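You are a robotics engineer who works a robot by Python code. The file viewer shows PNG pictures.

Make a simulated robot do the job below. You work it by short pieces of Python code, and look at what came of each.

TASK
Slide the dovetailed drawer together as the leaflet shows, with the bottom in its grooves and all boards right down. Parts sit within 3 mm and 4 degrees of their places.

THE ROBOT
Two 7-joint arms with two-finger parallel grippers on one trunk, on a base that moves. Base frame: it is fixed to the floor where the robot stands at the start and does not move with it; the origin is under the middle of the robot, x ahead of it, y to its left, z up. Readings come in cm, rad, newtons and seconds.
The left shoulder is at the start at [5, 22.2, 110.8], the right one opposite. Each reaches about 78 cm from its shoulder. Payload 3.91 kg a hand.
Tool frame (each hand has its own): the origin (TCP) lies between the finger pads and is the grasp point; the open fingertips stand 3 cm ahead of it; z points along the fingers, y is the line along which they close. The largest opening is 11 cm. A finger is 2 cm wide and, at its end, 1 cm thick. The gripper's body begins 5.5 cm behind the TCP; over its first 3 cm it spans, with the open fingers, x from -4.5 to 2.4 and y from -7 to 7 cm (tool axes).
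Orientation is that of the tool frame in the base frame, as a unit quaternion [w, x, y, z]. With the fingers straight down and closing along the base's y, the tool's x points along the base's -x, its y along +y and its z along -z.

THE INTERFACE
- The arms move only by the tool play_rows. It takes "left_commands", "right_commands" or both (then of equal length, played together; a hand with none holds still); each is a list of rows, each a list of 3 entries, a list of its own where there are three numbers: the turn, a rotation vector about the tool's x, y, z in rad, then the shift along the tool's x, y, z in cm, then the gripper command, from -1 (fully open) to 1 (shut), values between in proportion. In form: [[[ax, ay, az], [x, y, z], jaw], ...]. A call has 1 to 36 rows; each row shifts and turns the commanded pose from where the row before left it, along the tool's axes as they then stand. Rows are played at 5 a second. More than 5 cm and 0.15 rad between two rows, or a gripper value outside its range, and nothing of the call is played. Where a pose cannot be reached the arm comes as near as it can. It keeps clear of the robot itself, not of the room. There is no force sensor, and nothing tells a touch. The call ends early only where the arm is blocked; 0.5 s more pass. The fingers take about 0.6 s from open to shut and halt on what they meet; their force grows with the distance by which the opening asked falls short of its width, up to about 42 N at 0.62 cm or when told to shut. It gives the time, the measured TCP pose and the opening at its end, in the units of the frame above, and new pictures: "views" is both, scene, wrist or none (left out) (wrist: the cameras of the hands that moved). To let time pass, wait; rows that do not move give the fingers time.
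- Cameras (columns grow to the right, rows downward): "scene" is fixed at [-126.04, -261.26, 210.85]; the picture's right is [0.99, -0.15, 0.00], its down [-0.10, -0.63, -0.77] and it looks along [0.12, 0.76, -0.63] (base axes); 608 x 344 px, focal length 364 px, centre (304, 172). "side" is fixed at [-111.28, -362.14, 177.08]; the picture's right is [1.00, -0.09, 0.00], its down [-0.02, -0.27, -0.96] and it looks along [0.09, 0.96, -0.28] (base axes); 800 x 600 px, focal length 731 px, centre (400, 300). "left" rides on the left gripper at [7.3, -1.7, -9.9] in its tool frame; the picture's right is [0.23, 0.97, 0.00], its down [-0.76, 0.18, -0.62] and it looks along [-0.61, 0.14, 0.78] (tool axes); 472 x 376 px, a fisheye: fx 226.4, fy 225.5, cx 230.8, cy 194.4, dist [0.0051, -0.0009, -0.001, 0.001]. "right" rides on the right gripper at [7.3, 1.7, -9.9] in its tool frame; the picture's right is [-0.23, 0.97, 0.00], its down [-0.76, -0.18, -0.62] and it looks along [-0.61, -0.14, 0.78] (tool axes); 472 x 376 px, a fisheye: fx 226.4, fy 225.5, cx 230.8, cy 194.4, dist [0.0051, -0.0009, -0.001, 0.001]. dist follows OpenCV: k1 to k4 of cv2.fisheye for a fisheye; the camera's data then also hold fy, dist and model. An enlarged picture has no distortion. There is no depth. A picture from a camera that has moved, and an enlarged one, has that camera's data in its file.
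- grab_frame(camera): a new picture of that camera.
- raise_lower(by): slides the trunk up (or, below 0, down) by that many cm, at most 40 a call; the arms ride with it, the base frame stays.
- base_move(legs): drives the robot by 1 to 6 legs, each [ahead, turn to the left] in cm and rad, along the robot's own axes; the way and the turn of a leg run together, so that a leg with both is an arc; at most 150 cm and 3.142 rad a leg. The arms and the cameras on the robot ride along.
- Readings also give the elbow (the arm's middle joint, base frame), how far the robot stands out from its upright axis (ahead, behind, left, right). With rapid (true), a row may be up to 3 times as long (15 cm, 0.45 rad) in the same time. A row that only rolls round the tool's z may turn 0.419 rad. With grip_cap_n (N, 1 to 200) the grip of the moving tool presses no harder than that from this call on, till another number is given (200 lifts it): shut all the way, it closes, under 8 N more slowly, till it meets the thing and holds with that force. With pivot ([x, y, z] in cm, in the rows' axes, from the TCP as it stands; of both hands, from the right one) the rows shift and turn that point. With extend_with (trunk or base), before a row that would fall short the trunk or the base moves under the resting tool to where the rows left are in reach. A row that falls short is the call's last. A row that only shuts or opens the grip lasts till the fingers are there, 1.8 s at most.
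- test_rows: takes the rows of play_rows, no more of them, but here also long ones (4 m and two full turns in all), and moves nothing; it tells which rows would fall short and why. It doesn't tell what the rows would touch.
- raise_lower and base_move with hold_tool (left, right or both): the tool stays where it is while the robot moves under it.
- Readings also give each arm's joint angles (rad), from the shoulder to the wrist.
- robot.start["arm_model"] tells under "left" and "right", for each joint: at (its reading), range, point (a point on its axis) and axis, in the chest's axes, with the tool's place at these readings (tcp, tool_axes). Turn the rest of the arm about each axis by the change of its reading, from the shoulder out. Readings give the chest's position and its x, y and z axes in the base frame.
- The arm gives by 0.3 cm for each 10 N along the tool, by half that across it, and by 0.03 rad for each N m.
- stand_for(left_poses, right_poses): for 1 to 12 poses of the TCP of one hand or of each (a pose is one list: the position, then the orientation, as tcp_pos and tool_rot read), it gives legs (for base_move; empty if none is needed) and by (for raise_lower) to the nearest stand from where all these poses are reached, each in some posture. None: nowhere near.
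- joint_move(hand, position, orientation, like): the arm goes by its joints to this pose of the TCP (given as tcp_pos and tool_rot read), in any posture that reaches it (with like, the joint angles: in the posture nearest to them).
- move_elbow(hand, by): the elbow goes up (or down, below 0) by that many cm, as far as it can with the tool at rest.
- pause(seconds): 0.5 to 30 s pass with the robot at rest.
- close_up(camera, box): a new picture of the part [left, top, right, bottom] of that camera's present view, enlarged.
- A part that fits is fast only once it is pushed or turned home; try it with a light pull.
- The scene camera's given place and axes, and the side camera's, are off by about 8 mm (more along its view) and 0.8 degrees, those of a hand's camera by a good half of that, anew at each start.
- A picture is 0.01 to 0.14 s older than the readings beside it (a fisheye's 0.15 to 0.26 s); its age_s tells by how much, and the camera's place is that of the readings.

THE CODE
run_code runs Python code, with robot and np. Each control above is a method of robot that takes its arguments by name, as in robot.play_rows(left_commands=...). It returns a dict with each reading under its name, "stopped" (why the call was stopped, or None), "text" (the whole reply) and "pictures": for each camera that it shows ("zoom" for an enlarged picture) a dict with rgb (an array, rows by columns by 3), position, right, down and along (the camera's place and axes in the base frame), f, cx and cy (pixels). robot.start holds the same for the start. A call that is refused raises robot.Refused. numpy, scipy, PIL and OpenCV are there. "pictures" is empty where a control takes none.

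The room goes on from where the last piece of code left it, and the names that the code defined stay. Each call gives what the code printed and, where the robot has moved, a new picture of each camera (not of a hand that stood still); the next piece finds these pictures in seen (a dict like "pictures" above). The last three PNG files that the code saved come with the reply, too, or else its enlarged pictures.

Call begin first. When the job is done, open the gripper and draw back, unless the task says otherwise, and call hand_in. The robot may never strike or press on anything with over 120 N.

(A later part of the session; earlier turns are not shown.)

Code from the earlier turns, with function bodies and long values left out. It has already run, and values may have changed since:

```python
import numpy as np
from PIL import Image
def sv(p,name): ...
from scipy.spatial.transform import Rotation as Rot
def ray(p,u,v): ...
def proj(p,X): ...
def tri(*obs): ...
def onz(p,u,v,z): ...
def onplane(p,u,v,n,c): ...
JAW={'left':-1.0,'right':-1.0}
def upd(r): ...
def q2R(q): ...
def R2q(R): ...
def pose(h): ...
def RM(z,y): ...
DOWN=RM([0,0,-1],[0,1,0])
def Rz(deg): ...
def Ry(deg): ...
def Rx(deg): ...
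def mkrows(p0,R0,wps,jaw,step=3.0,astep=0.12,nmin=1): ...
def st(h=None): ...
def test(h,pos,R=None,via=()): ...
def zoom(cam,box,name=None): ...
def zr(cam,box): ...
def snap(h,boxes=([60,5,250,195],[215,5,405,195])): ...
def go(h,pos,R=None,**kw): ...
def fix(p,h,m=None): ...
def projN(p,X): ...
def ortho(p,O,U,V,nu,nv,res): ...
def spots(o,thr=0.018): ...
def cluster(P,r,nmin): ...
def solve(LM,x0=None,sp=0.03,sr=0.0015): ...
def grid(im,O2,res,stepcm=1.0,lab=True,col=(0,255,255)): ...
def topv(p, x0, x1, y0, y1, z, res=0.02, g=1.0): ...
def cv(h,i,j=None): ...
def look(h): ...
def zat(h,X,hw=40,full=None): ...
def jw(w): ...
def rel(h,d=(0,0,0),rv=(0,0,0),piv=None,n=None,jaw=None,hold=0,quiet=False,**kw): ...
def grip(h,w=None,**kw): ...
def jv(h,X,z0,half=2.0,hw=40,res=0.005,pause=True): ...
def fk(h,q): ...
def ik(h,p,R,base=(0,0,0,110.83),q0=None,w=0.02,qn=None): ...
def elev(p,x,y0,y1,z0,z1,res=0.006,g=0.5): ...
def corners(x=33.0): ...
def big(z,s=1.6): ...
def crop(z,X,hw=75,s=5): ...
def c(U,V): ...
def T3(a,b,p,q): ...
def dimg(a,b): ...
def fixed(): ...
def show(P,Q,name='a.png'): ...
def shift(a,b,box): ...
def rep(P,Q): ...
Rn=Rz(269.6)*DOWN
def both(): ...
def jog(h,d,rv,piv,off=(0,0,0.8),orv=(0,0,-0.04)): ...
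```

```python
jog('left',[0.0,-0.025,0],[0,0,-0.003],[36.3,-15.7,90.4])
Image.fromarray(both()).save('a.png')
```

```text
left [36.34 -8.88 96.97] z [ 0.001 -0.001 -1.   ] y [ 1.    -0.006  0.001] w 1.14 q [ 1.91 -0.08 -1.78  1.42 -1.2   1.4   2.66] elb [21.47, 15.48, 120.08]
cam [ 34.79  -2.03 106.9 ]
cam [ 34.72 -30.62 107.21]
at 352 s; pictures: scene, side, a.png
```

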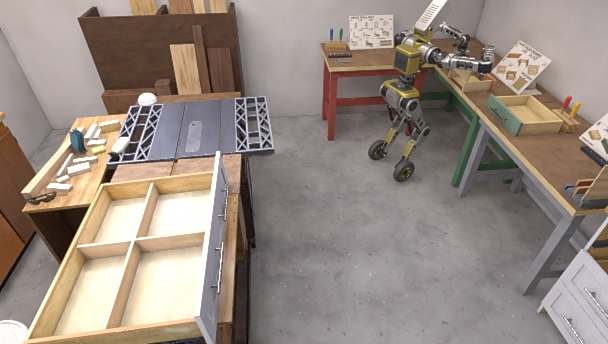

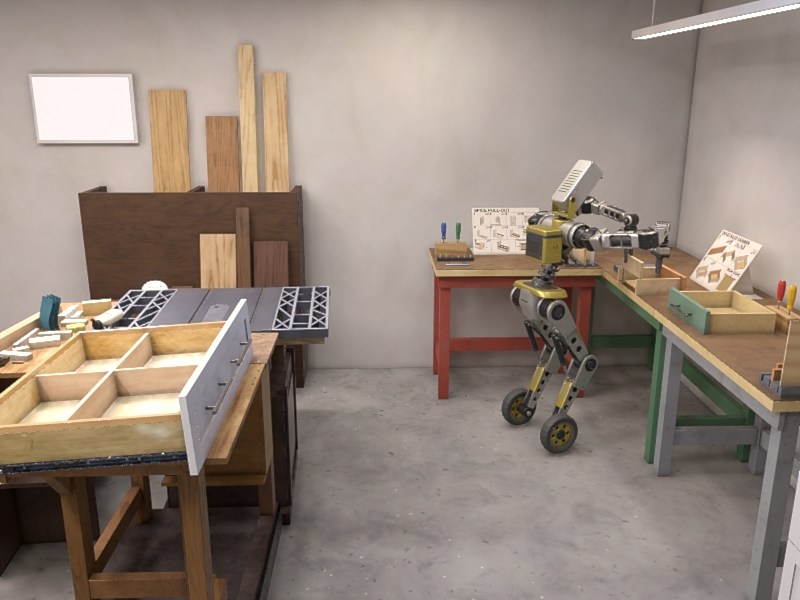

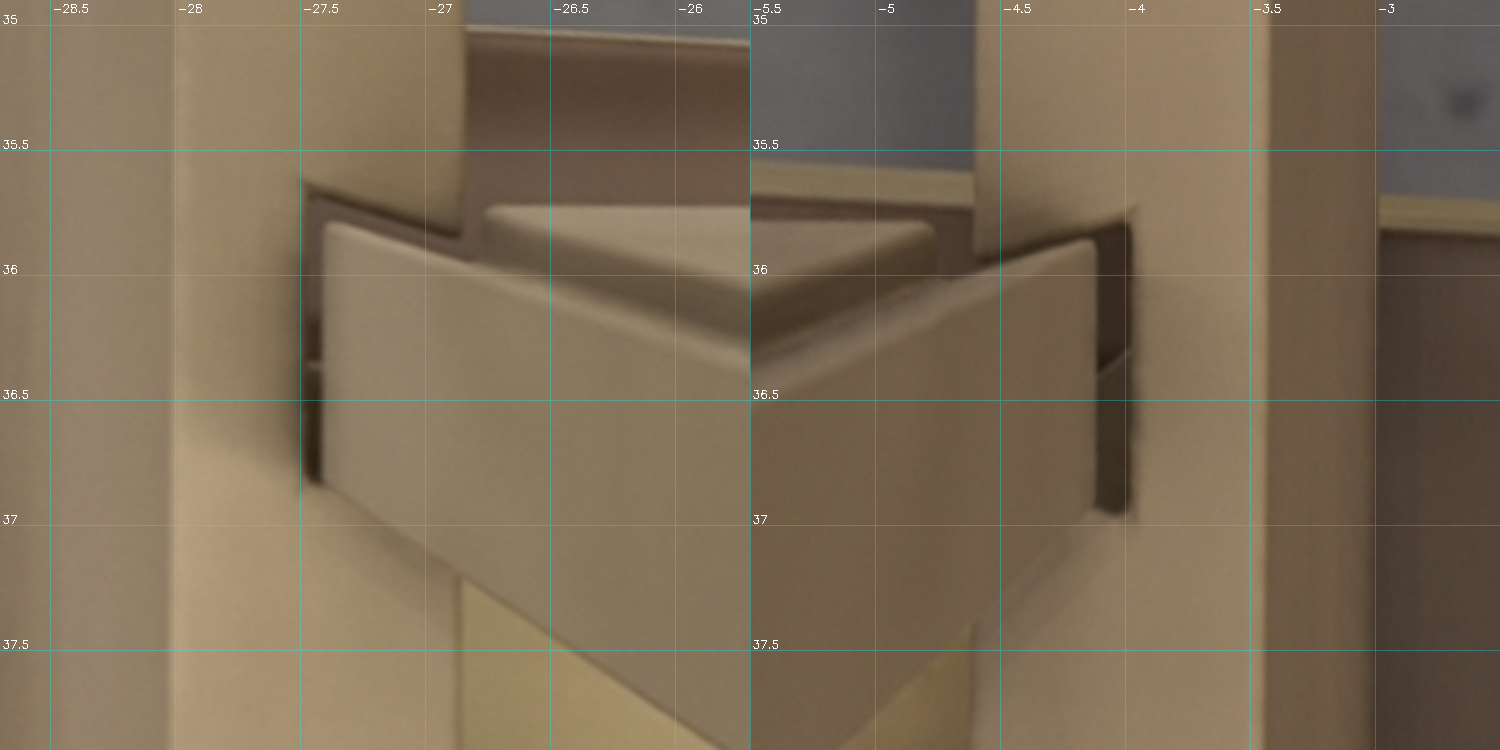

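```python
rel('left',[-0.02,0.03,-0.12],n=1,quiet=True)
rel('left',[0,0,-0.45],n=3)
Image.fromarray(both()).save('a.png')
sv(zoom('side',[615,258,655,288]),'b.png')
```

```text
left [36.45 -8.8  96.28] z [ 0.001 -0.001 -1.   ] y [ 1.    -0.006  0.001] w 1.14 q [ 1.9  -0.08 -1.79  1.43 -1.21  1.39  2.66] elb [21.46, 15.64, 119.96]
cam [ 34.68  -1.84 106.42]
cam [ 34.72 -30.63 107.21]
at 354 s; pictures: scene, left, side, a.png, b.png
```

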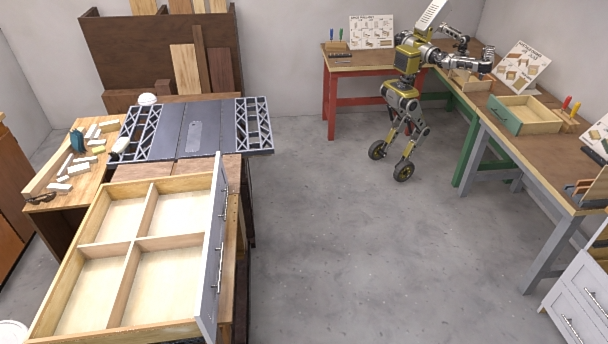

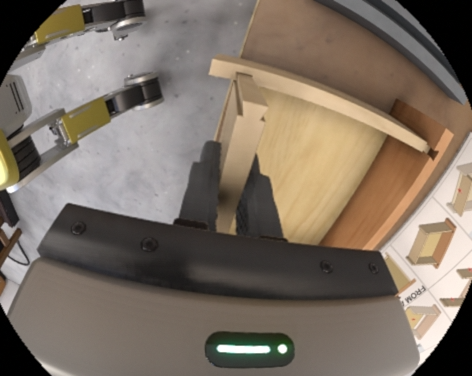

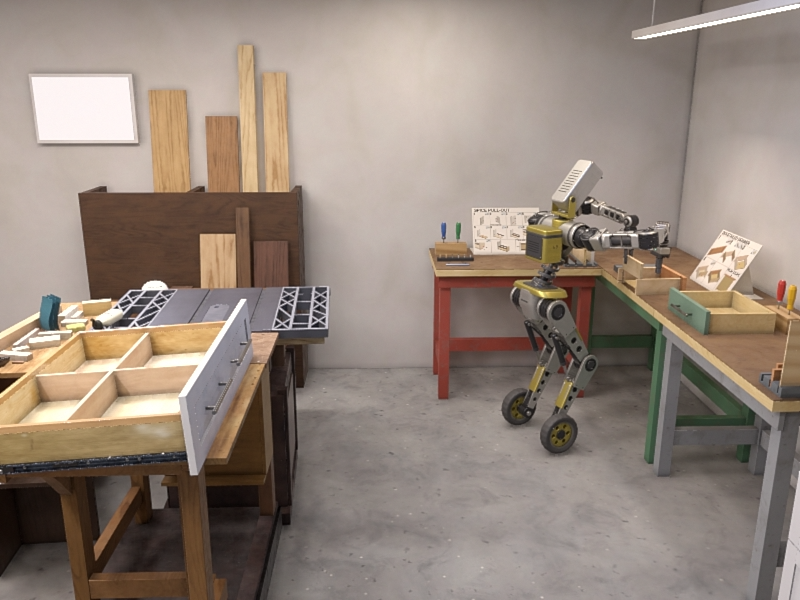

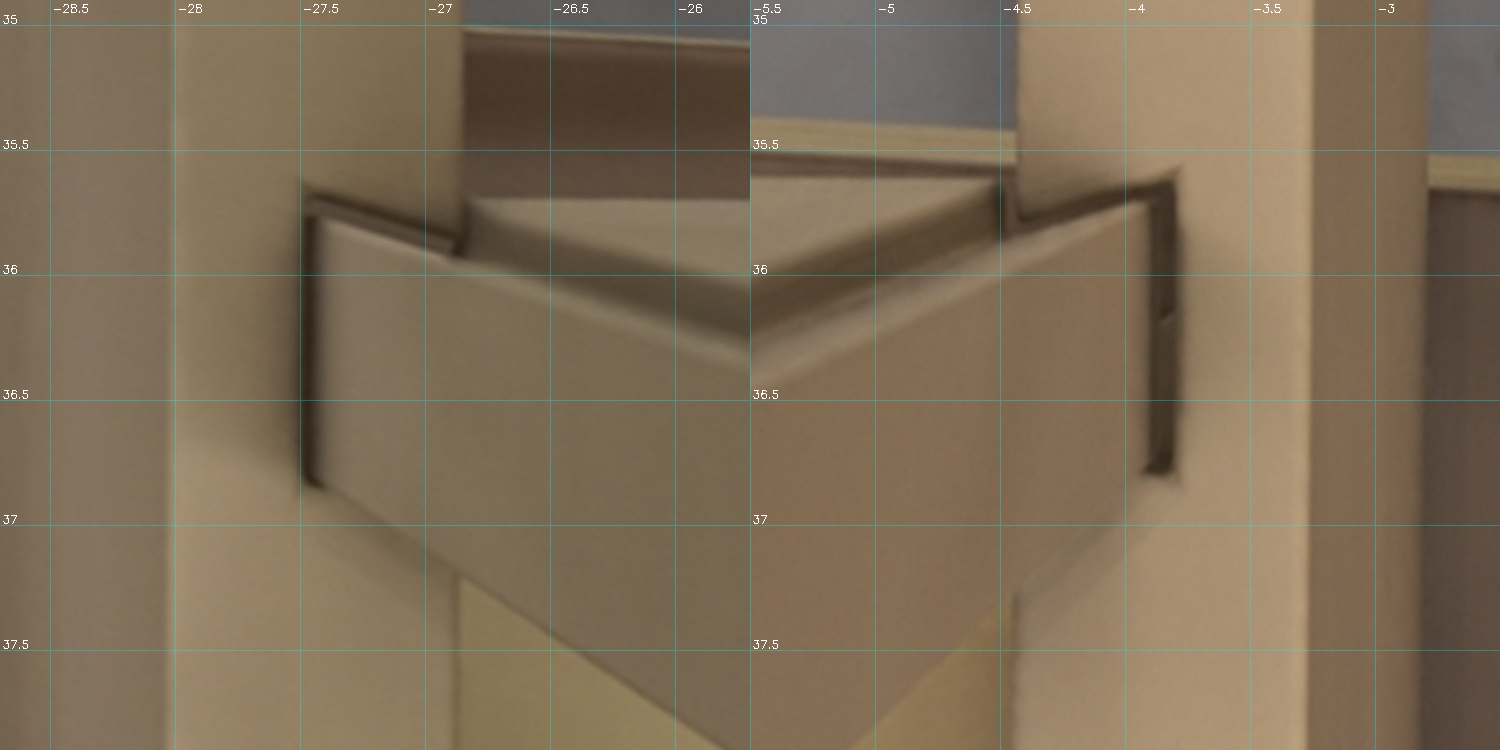

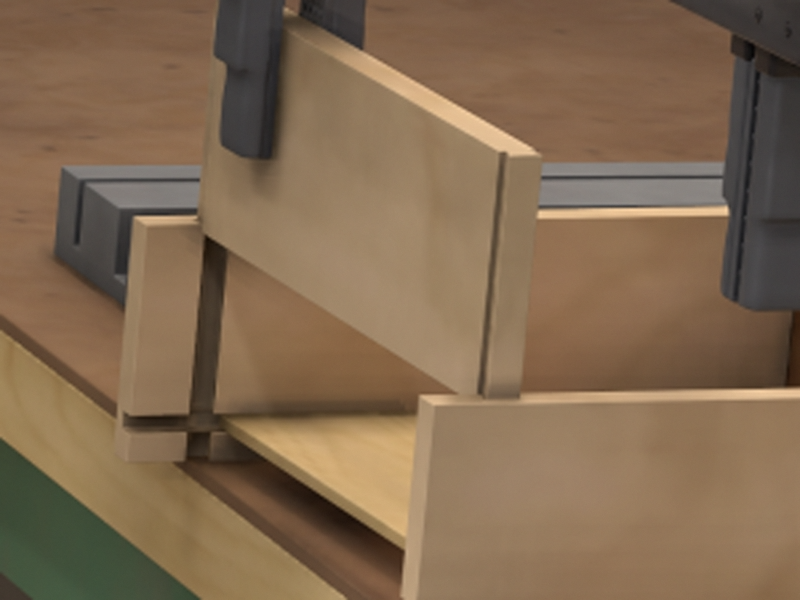

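```python
rel('left',[-0.02,0.015,-2.5],n=9)
t1=both()
rel('left',[0,0,-3.2],n=10)
t2=both()
Image.fromarray(np.vstack([t1,t2])).resize((1100,1100)).save('a.png')
sv(zoom('side',[615,258,665,296]),'b.png')
```

```text
left [36.25 -8.86 93.83] z [ 0.001 -0.001 -1.   ] y [ 1.    -0.006  0.001] w 1.14 q [ 1.86 -0.09 -1.83  1.44 -1.25  1.34  2.67] elb [21.99, 15.75, 118.7]
cam [ 34.58  -2.05 103.74]
cam [ 34.72 -30.63 107.21]
left [36.36 -8.8  90.58] z [ 0.001 -0.001 -1.   ] y [ 1.    -0.006  0.001] w 1.14 q [ 1.8  -0.1  -1.87  1.44 -1.29  1.29  2.68] elb [22.01, 15.28, 117.24]
cam [ 34.67  -1.95 100.54]
cam [ 34.73 -30.62 107.21]
at 359 s; pictures: scene, left, side, a.png, b.png
```

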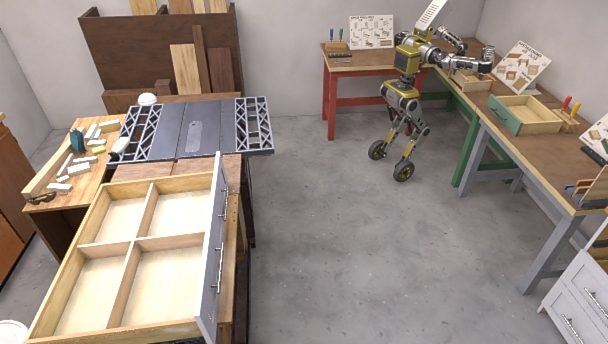

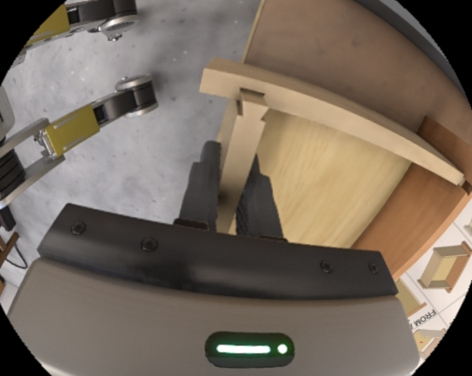

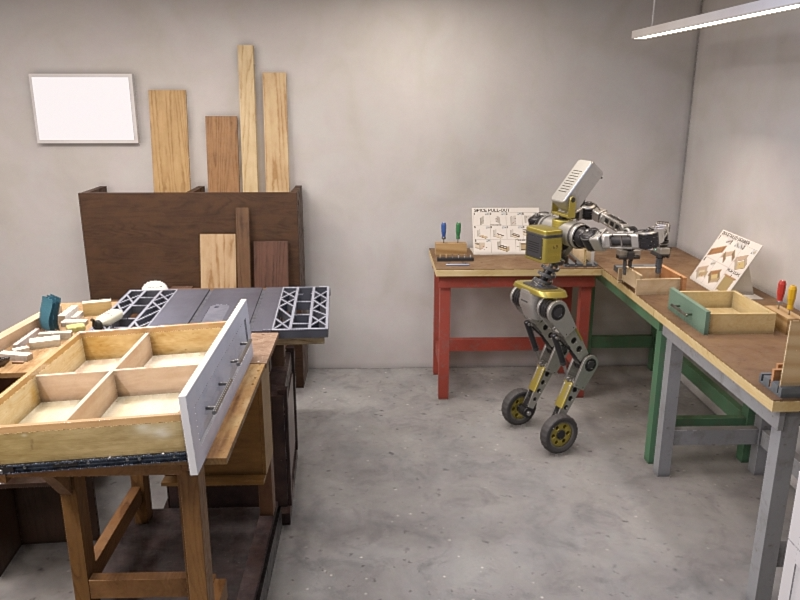

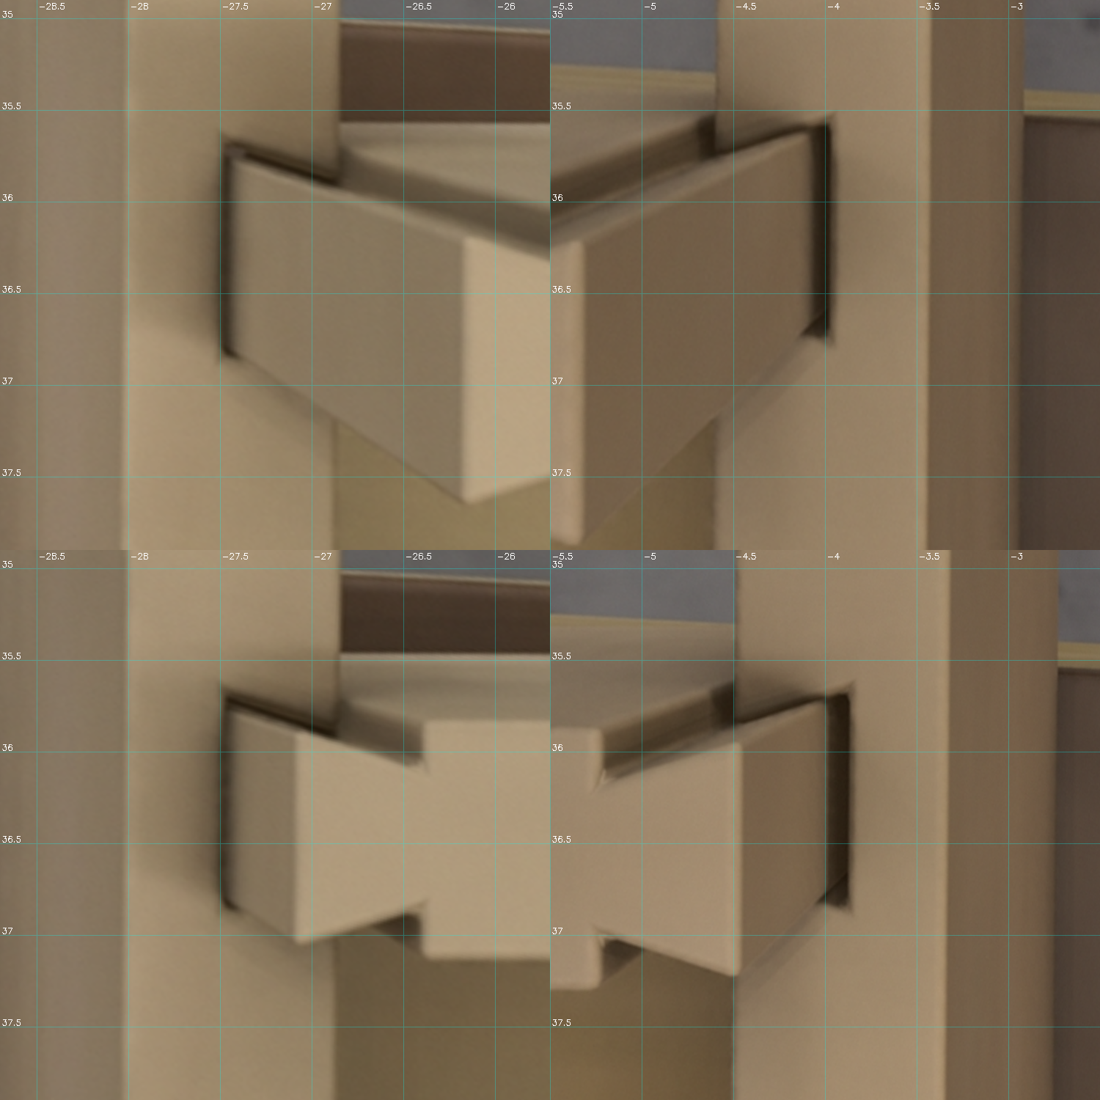

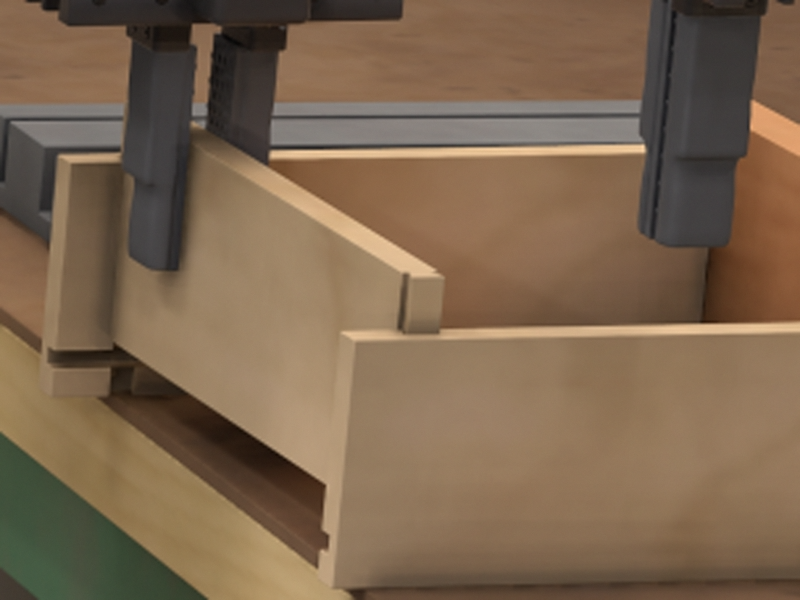

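```python
rel('left',[0,0.02,-1.3],n=8)
t1=both(); s1=zoom('side',[615,262,655,296])
rel('left',[0,0,-0.55],n=4)
t2=both(); s2=zoom('side',[615,262,655,296])
Image.fromarray(np.vstack([t1,t2])).resize((1100,1100)).save('a.png')
Image.fromarray(np.hstack([s1['rgb'],s2['rgb']])).save('b.png')
```

```text
left [36.39 -8.68 89.42] z [ 0.001 -0.001 -1.   ] y [ 1.    -0.006  0.001] w 1.14 q [ 1.78 -0.1  -1.89  1.44 -1.31  1.27  2.69] elb [22.77, 15.24, 116.36]
cam [34.82 -1.96 99.37]
cam [ 34.72 -30.62 107.21]
left [36.4  -8.78 88.68] z [ 0.001 -0.001 -1.   ] y [ 1.    -0.006  0.001] w 1.14 q [ 1.77 -0.1  -1.9   1.44 -1.32  1.26  2.69] elb [22.59, 15.4, 116.07]
cam [34.68 -1.89 98.68]
cam [ 34.72 -30.63 107.21]
at 363 s; pictures: scene, left, side, a.png, b.png
```

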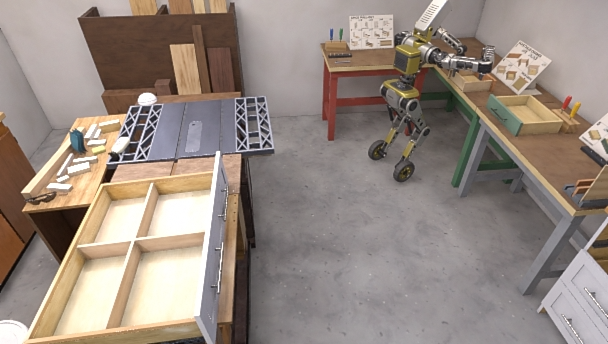

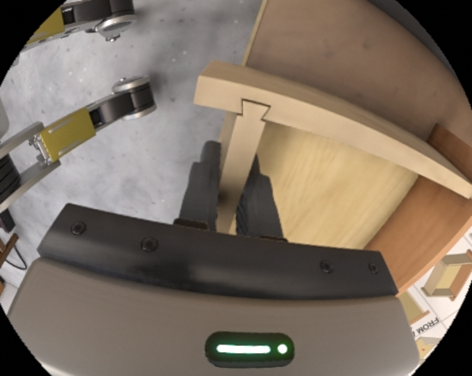

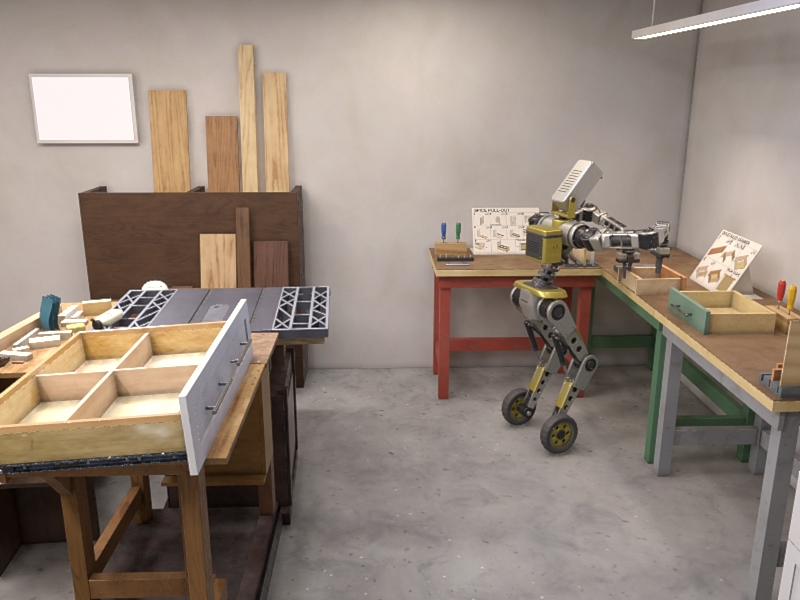

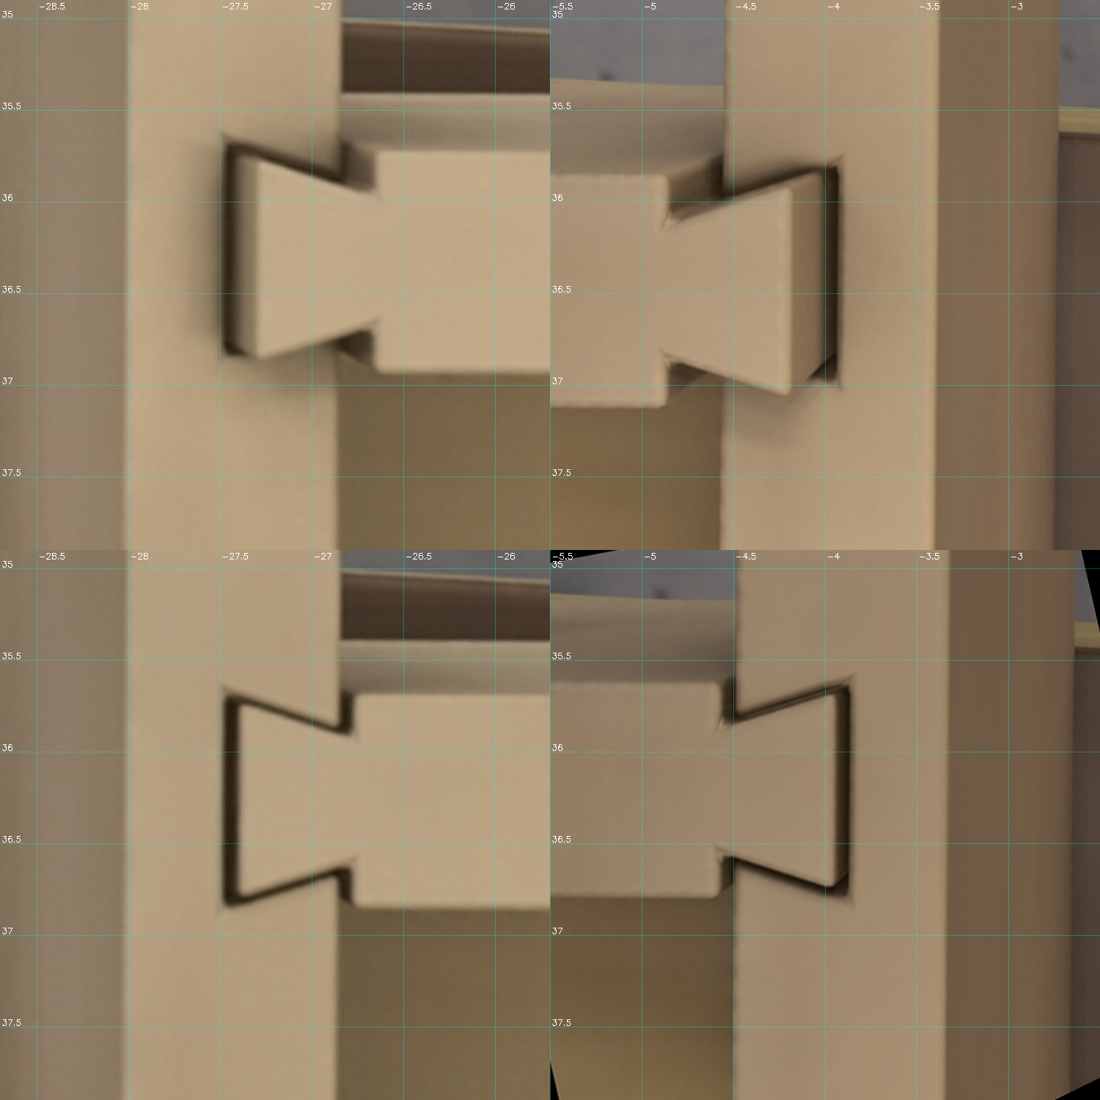

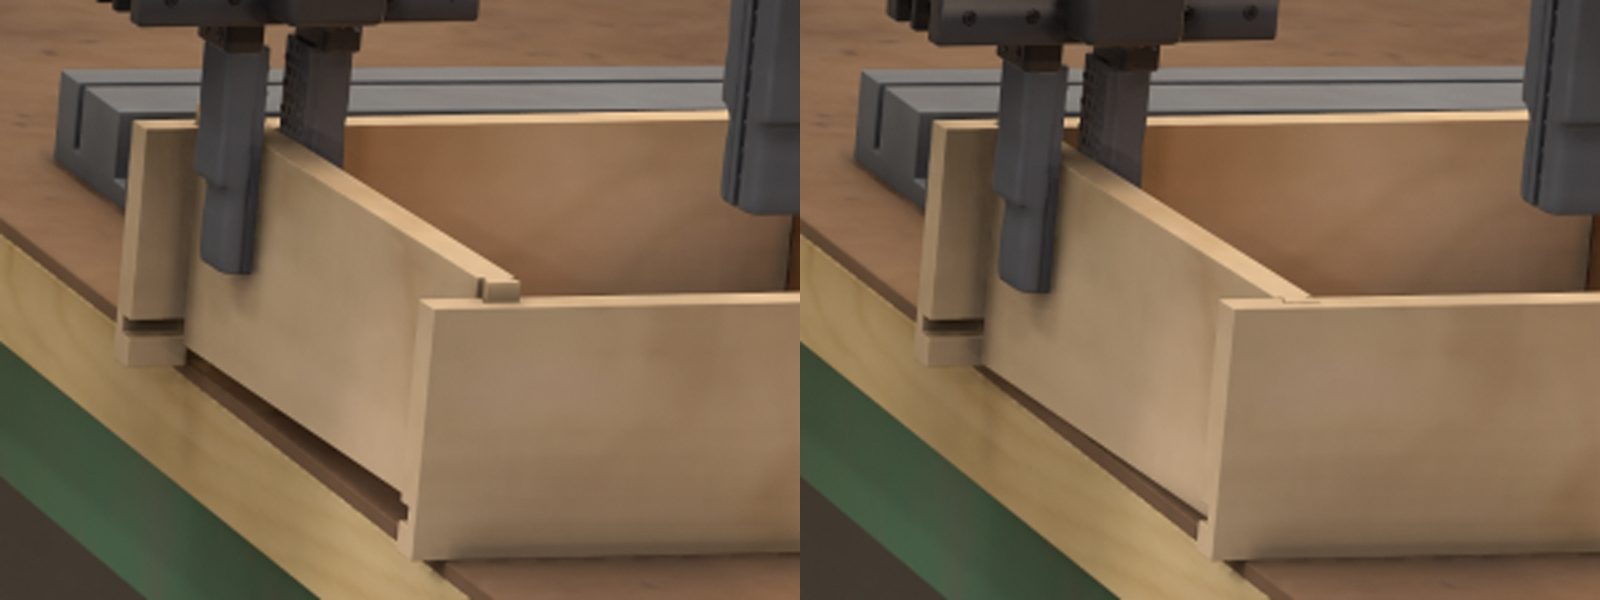

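```python
rel('left',[0,0,-0.25],n=2)
t1=both(); s1=zoom('side',[615,262,655,296])
rel('left',[0,0,0.12],n=1,quiet=True)
grip('left',1.9); grip('left',3.0)
rel('left',[0,0,9],n=6)
t2=both(); s2=zoom('side',[615,262,655,296])
Image.fromarray(np.vstack([t1,t2])).resize((1100,1100)).save('a.png')
Image.fromarray(np.hstack([s1['rgb'],s2['rgb']])).save('b.png')
```

```text
left [36.36 -8.67 88.7 ] z [ 0.003 -0.006 -1.   ] y [ 1.    -0.007  0.003] w 1.14 q [ 1.77 -0.1  -1.9   1.44 -1.32  1.25  2.69] elb [22.6, 15.27, 116.06]
cam [34.73 -1.81 98.53]
cam [ 34.7  -30.62 107.21]
left [36.31 -8.73 88.71] z [ 0.003  0.006 -1.   ] y [ 1.    -0.006  0.003] w 1.94 q [ 1.77 -0.11 -1.9   1.44 -1.32  1.26  2.69] elb [22.41, 15.09, 115.85]
left [36.31 -8.74 88.71] z [ 0.003  0.006 -1.   ] y [ 1.    -0.006  0.003] w 3.05 q [ 1.77 -0.11 -1.9   1.44 -1.32  1.26  2.69] elb [22.41, 15.09, 115.85]
left [36.36 -8.68 97.6 ] z [ 0.004  0.004 -1.   ] y [ 1.    -0.006  0.004] w 3.05 q [ 1.92 -0.08 -1.77  1.42 -1.2   1.41  2.66] elb [21.44, 15.58, 120.71]
cam [ 34.71  -1.9  107.72]
cam [ 34.72 -30.62 107.21]
at 369 s; pictures: scene, left, side, a.png, b.png
```

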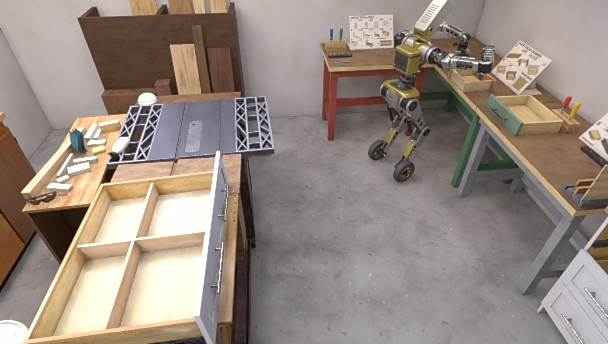

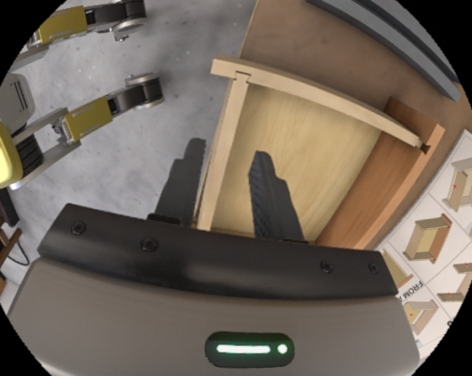

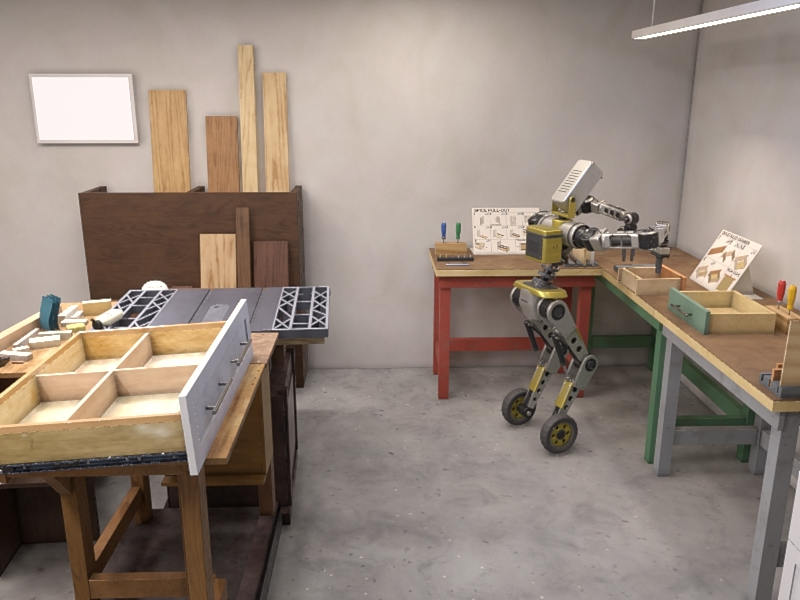

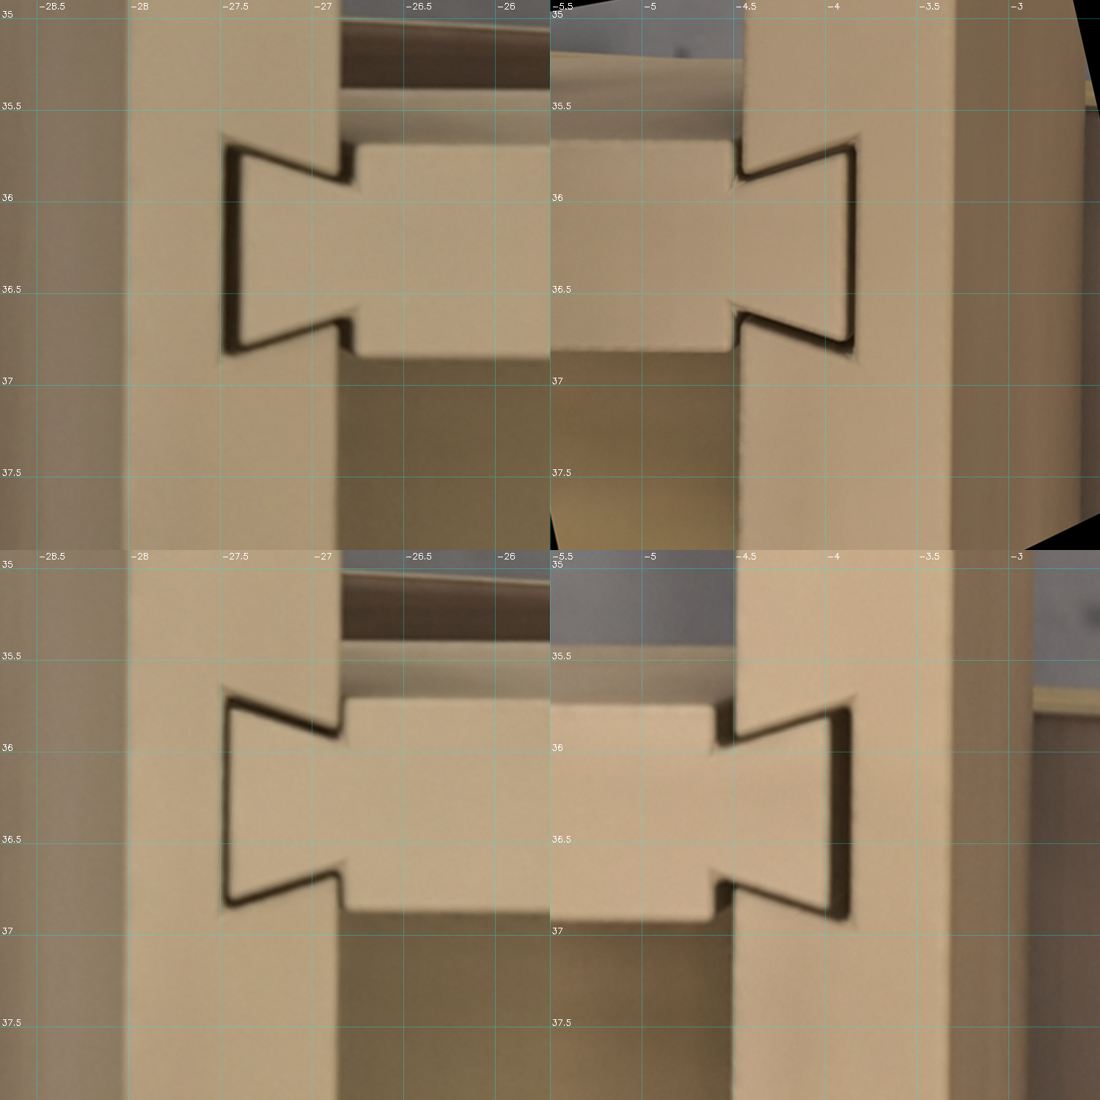

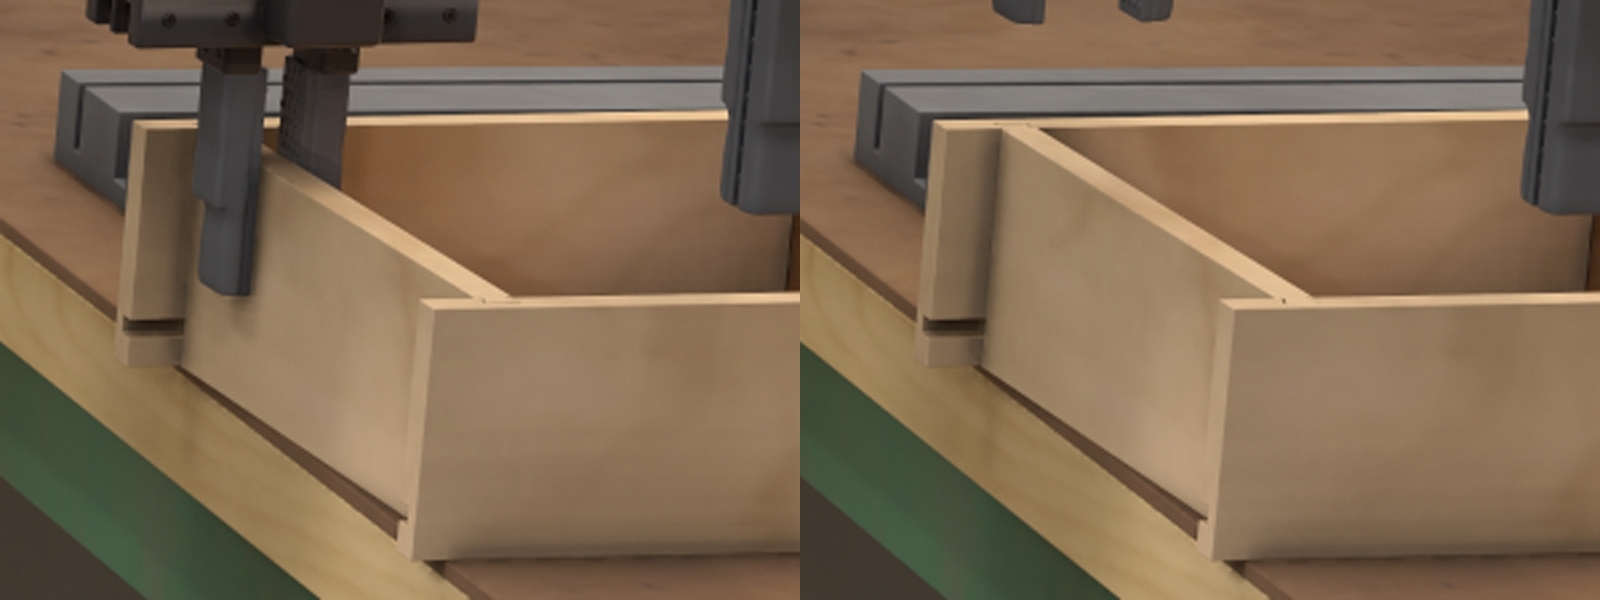

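```python
go('left',[30,16,110],Rz(180)*DOWN,via=[([36,-6,106],Rn)],jaw=-1)
Rq=Rz(-0.4)*Ry(-15)*DOWN
via=[([40,-30,101],DOWN),([30,-15.7,100],Rq)]
t=test('right',[39,-15.7,87.6],Rq,via=via+[([31.5,-15.7,87.6],Rq)])
if 'every row' in t['text']:
    go('right',[30,-15.7,100],Rq,via=via[:1],jaw=jw(9))
    go('right',[31.5,-15.7,87.6],Rq,step=2)
upd(robot.pause(seconds=0.5)); st()
sv(zoom('side',[595,240,695,310]),'a.png')
```

```text
left [ 29.9   16.08 109.97] z [-0.002 -0.008 -1.   ] y [ 0.    -1.     0.008] w 11.0 q [ 2.    0.68 -1.52  1.73 -1.18  1.82  0.76] elb [8.27, 33.87, 121.03]
every row is in reach
right [ 30.02 -15.79 100.1 ] z [ 0.256 -0.003 -0.967] y [ 0.006  1.    -0.001] w 9.02 q [ 2.26  0.73 -1.91  2.43 -1.37  1.4  -1.19] elb [32.12, -42.69, 125.06]
right [ 31.47 -15.63  87.41] z [ 0.262  0.003 -0.965] y [0.005 1.    0.005] w 9.02 q [ 1.95  0.65 -2.18  2.42 -1.9   1.23 -0.99] elb [36.24, -39.64, 119.29]
left [ 29.9   16.09 109.97] z [-0.002 -0.006 -1.   ] y [ 0.004 -1.     0.006] w 11.0 q [ 2.    0.68 -1.52  1.73 -1.18  1.82  0.76] elb [8.37, 34.3, 121.11]
right [ 31.46 -15.63  87.46] z [ 0.266  0.005 -0.964] y [0.003 1.    0.006] w 9.02 q [ 1.95  0.65 -2.18  2.42 -1.9   1.23 -1.  ] elb [36.24, -39.33, 119.17]
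at 377 s; pictures: scene, right, left, side, a.png
```

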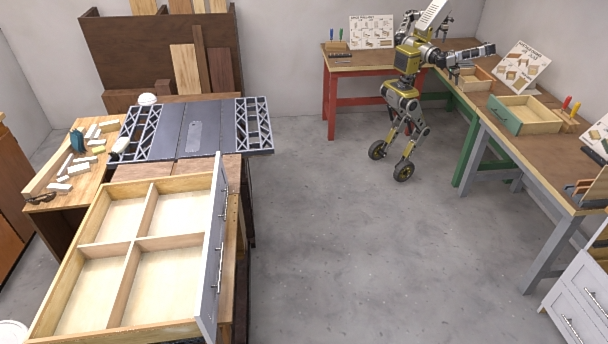

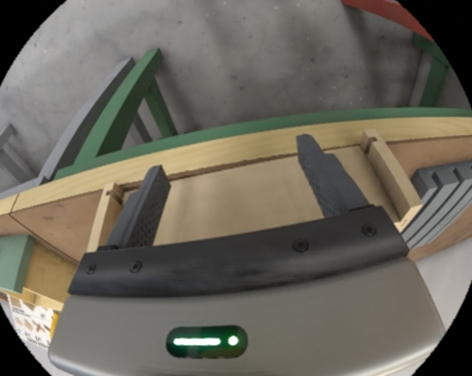

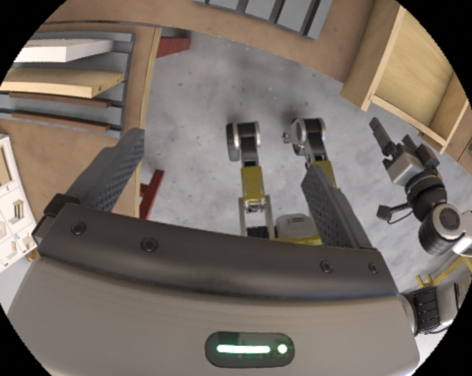

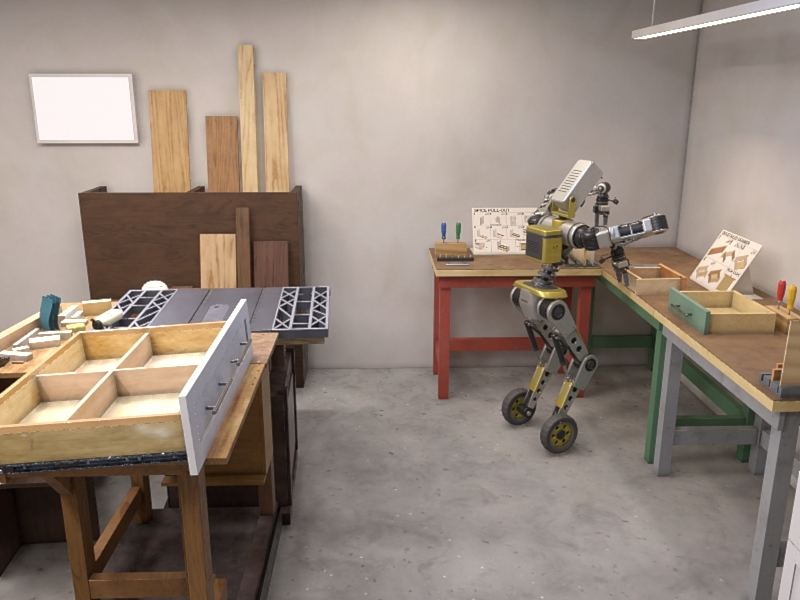

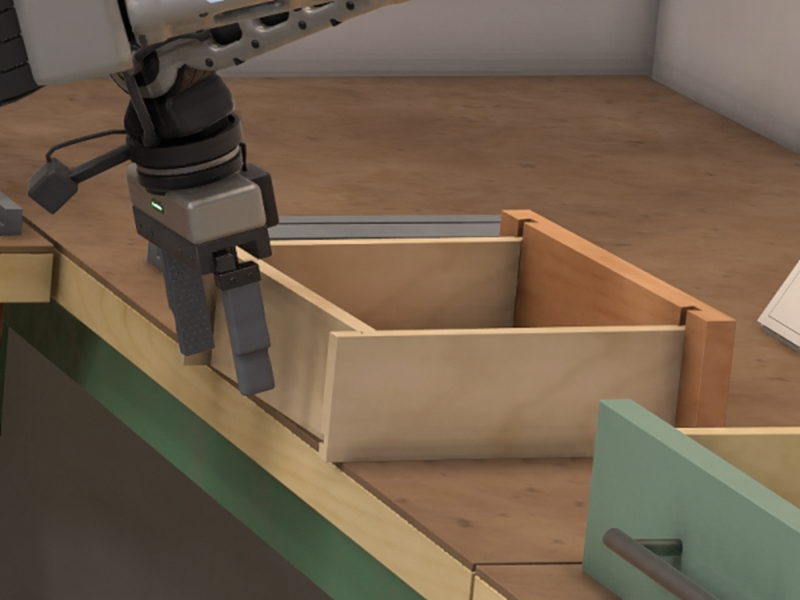

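```python
rel('right',[2.2,-0.015,0.1],n=4)
rel('right',[4.8,-0.035,0],n=22)
rel('right',[-2,0,0],n=4)
go('right',[47,-17.5,108],DOWN,via=[([36,-15.7,100],Rq)],jaw=jw(0.3) if False else JAW['right'])
grip('right',0.3)
upd(robot.pause(seconds=0.5)); f=look('right')
Image.fromarray(topv(f,35,67,-34,2,90.2,0.033)).save('a.png')
sv(zoom('side',[605,240,705,310]),'b.png')
```

```text
right [ 33.75 -15.79  87.56] z [ 0.262  0.003 -0.965] y [0.003 1.    0.004] w 9.02 q [ 1.96  0.69 -2.19  2.36 -1.88  1.21 -1.09] elb [36.0, -40.72, 118.92]
right [ 38.63 -15.81  87.59] z [ 0.262  0.003 -0.965] y [0.005 1.    0.005] w 9.02 q [ 1.97  0.72 -2.22  2.21 -1.83  1.15 -1.28] elb [35.85, -41.71, 118.72]
right [ 36.61 -15.89  87.49] z [ 0.264  0.003 -0.965] y [0.005 1.    0.005] w 9.02 q [ 1.96  0.71 -2.21  2.27 -1.86  1.18 -1.2 ] elb [35.7, -41.26, 118.89]
right [ 47.03 -17.34 108.13] z [-0.006 -0.004 -1.   ] y [-0.     1.    -0.004] w 9.02 q [ 2.2   0.73 -1.94  1.58 -1.11  1.65 -2.02] elb [33.26, -42.44, 124.23]
right [ 47.07 -17.35 108.14] z [-0.006 -0.004 -1.   ] y [-0.     1.    -0.004] w 0.26 q [ 2.2   0.73 -1.94  1.58 -1.11  1.65 -2.02] elb [33.26, -42.44, 124.23]
at 388 s; pictures: scene, right, side, a.png, b.png
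```

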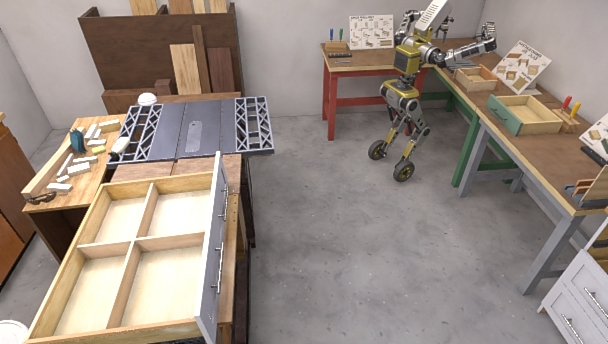

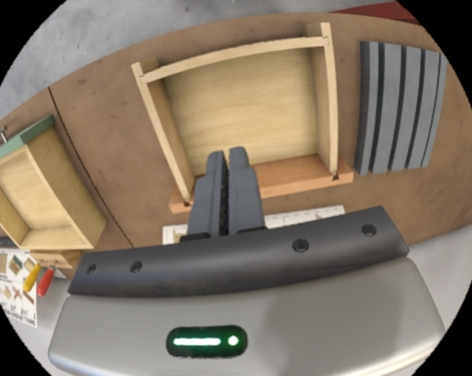

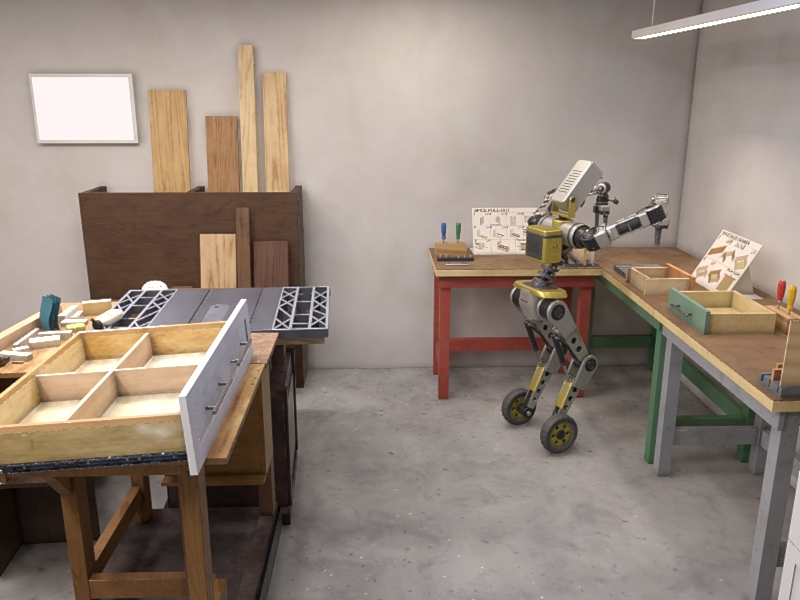

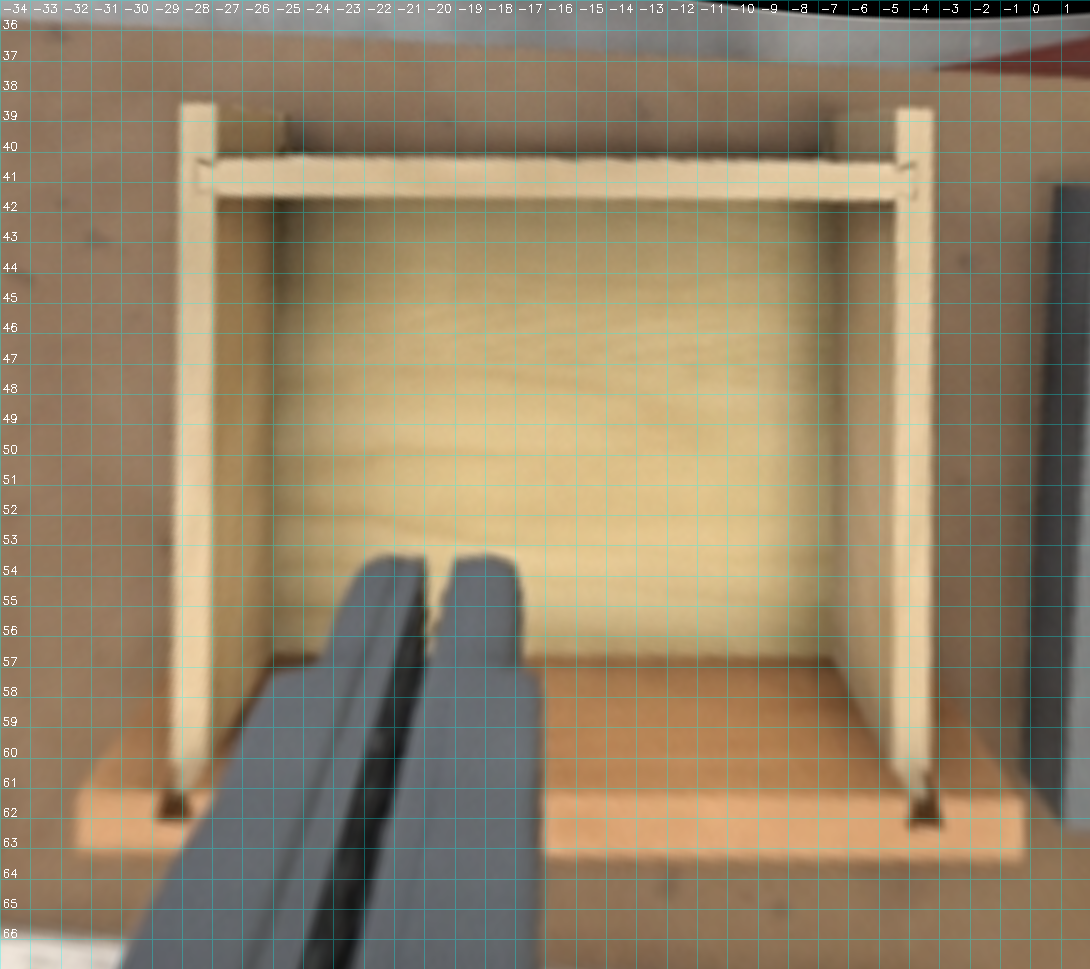

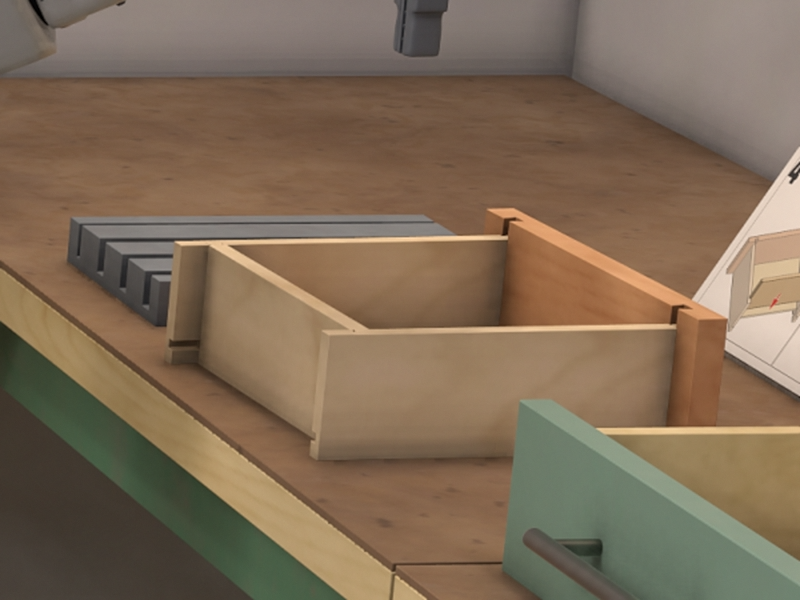

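```python
J=dict(RA=[41,-27.4],RB=[41,-3.9],FA=[60.6,-27.7],FB=[60.8,-3.9])
Z1={k:zat('right',v+[90.2],39,f) for k,v in J.items()}
go('right',[60,-17.5,103],Ry(12)*DOWN)
upd(robot.pause(seconds=0.5)); f2=look('right'); print(f2['position'])
Z2={k:zat('right',v+[90.2],39,f2) for k,v in J.items()}
def tv(z,v,zz): return topv(z,round(v[0]*2)/2-2,round(v[0]*2)/2+2,round(v[1]*2)/2-2,round(v[1]*2)/2+2,zz,0.009,0.5)
Image.fromarray(np.vstack([np.hstack([tv(Z[k],J[k],90.2) for k in J]) for Z in (Z1,Z2)])).save('a.png')
```

```text
right [ 60.04 -17.55 102.92] z [-0.209  0.004 -0.978] y [0.002 1.    0.004] w 0.26 q [ 1.84  0.31 -1.96  0.47 -1.08  1.85 -2.65] elb [37.8, -29.03, 117.87]
[ 54.9144 -15.8829 114.4582]
at 390 s; pictures: scene, right, side, a.png
```

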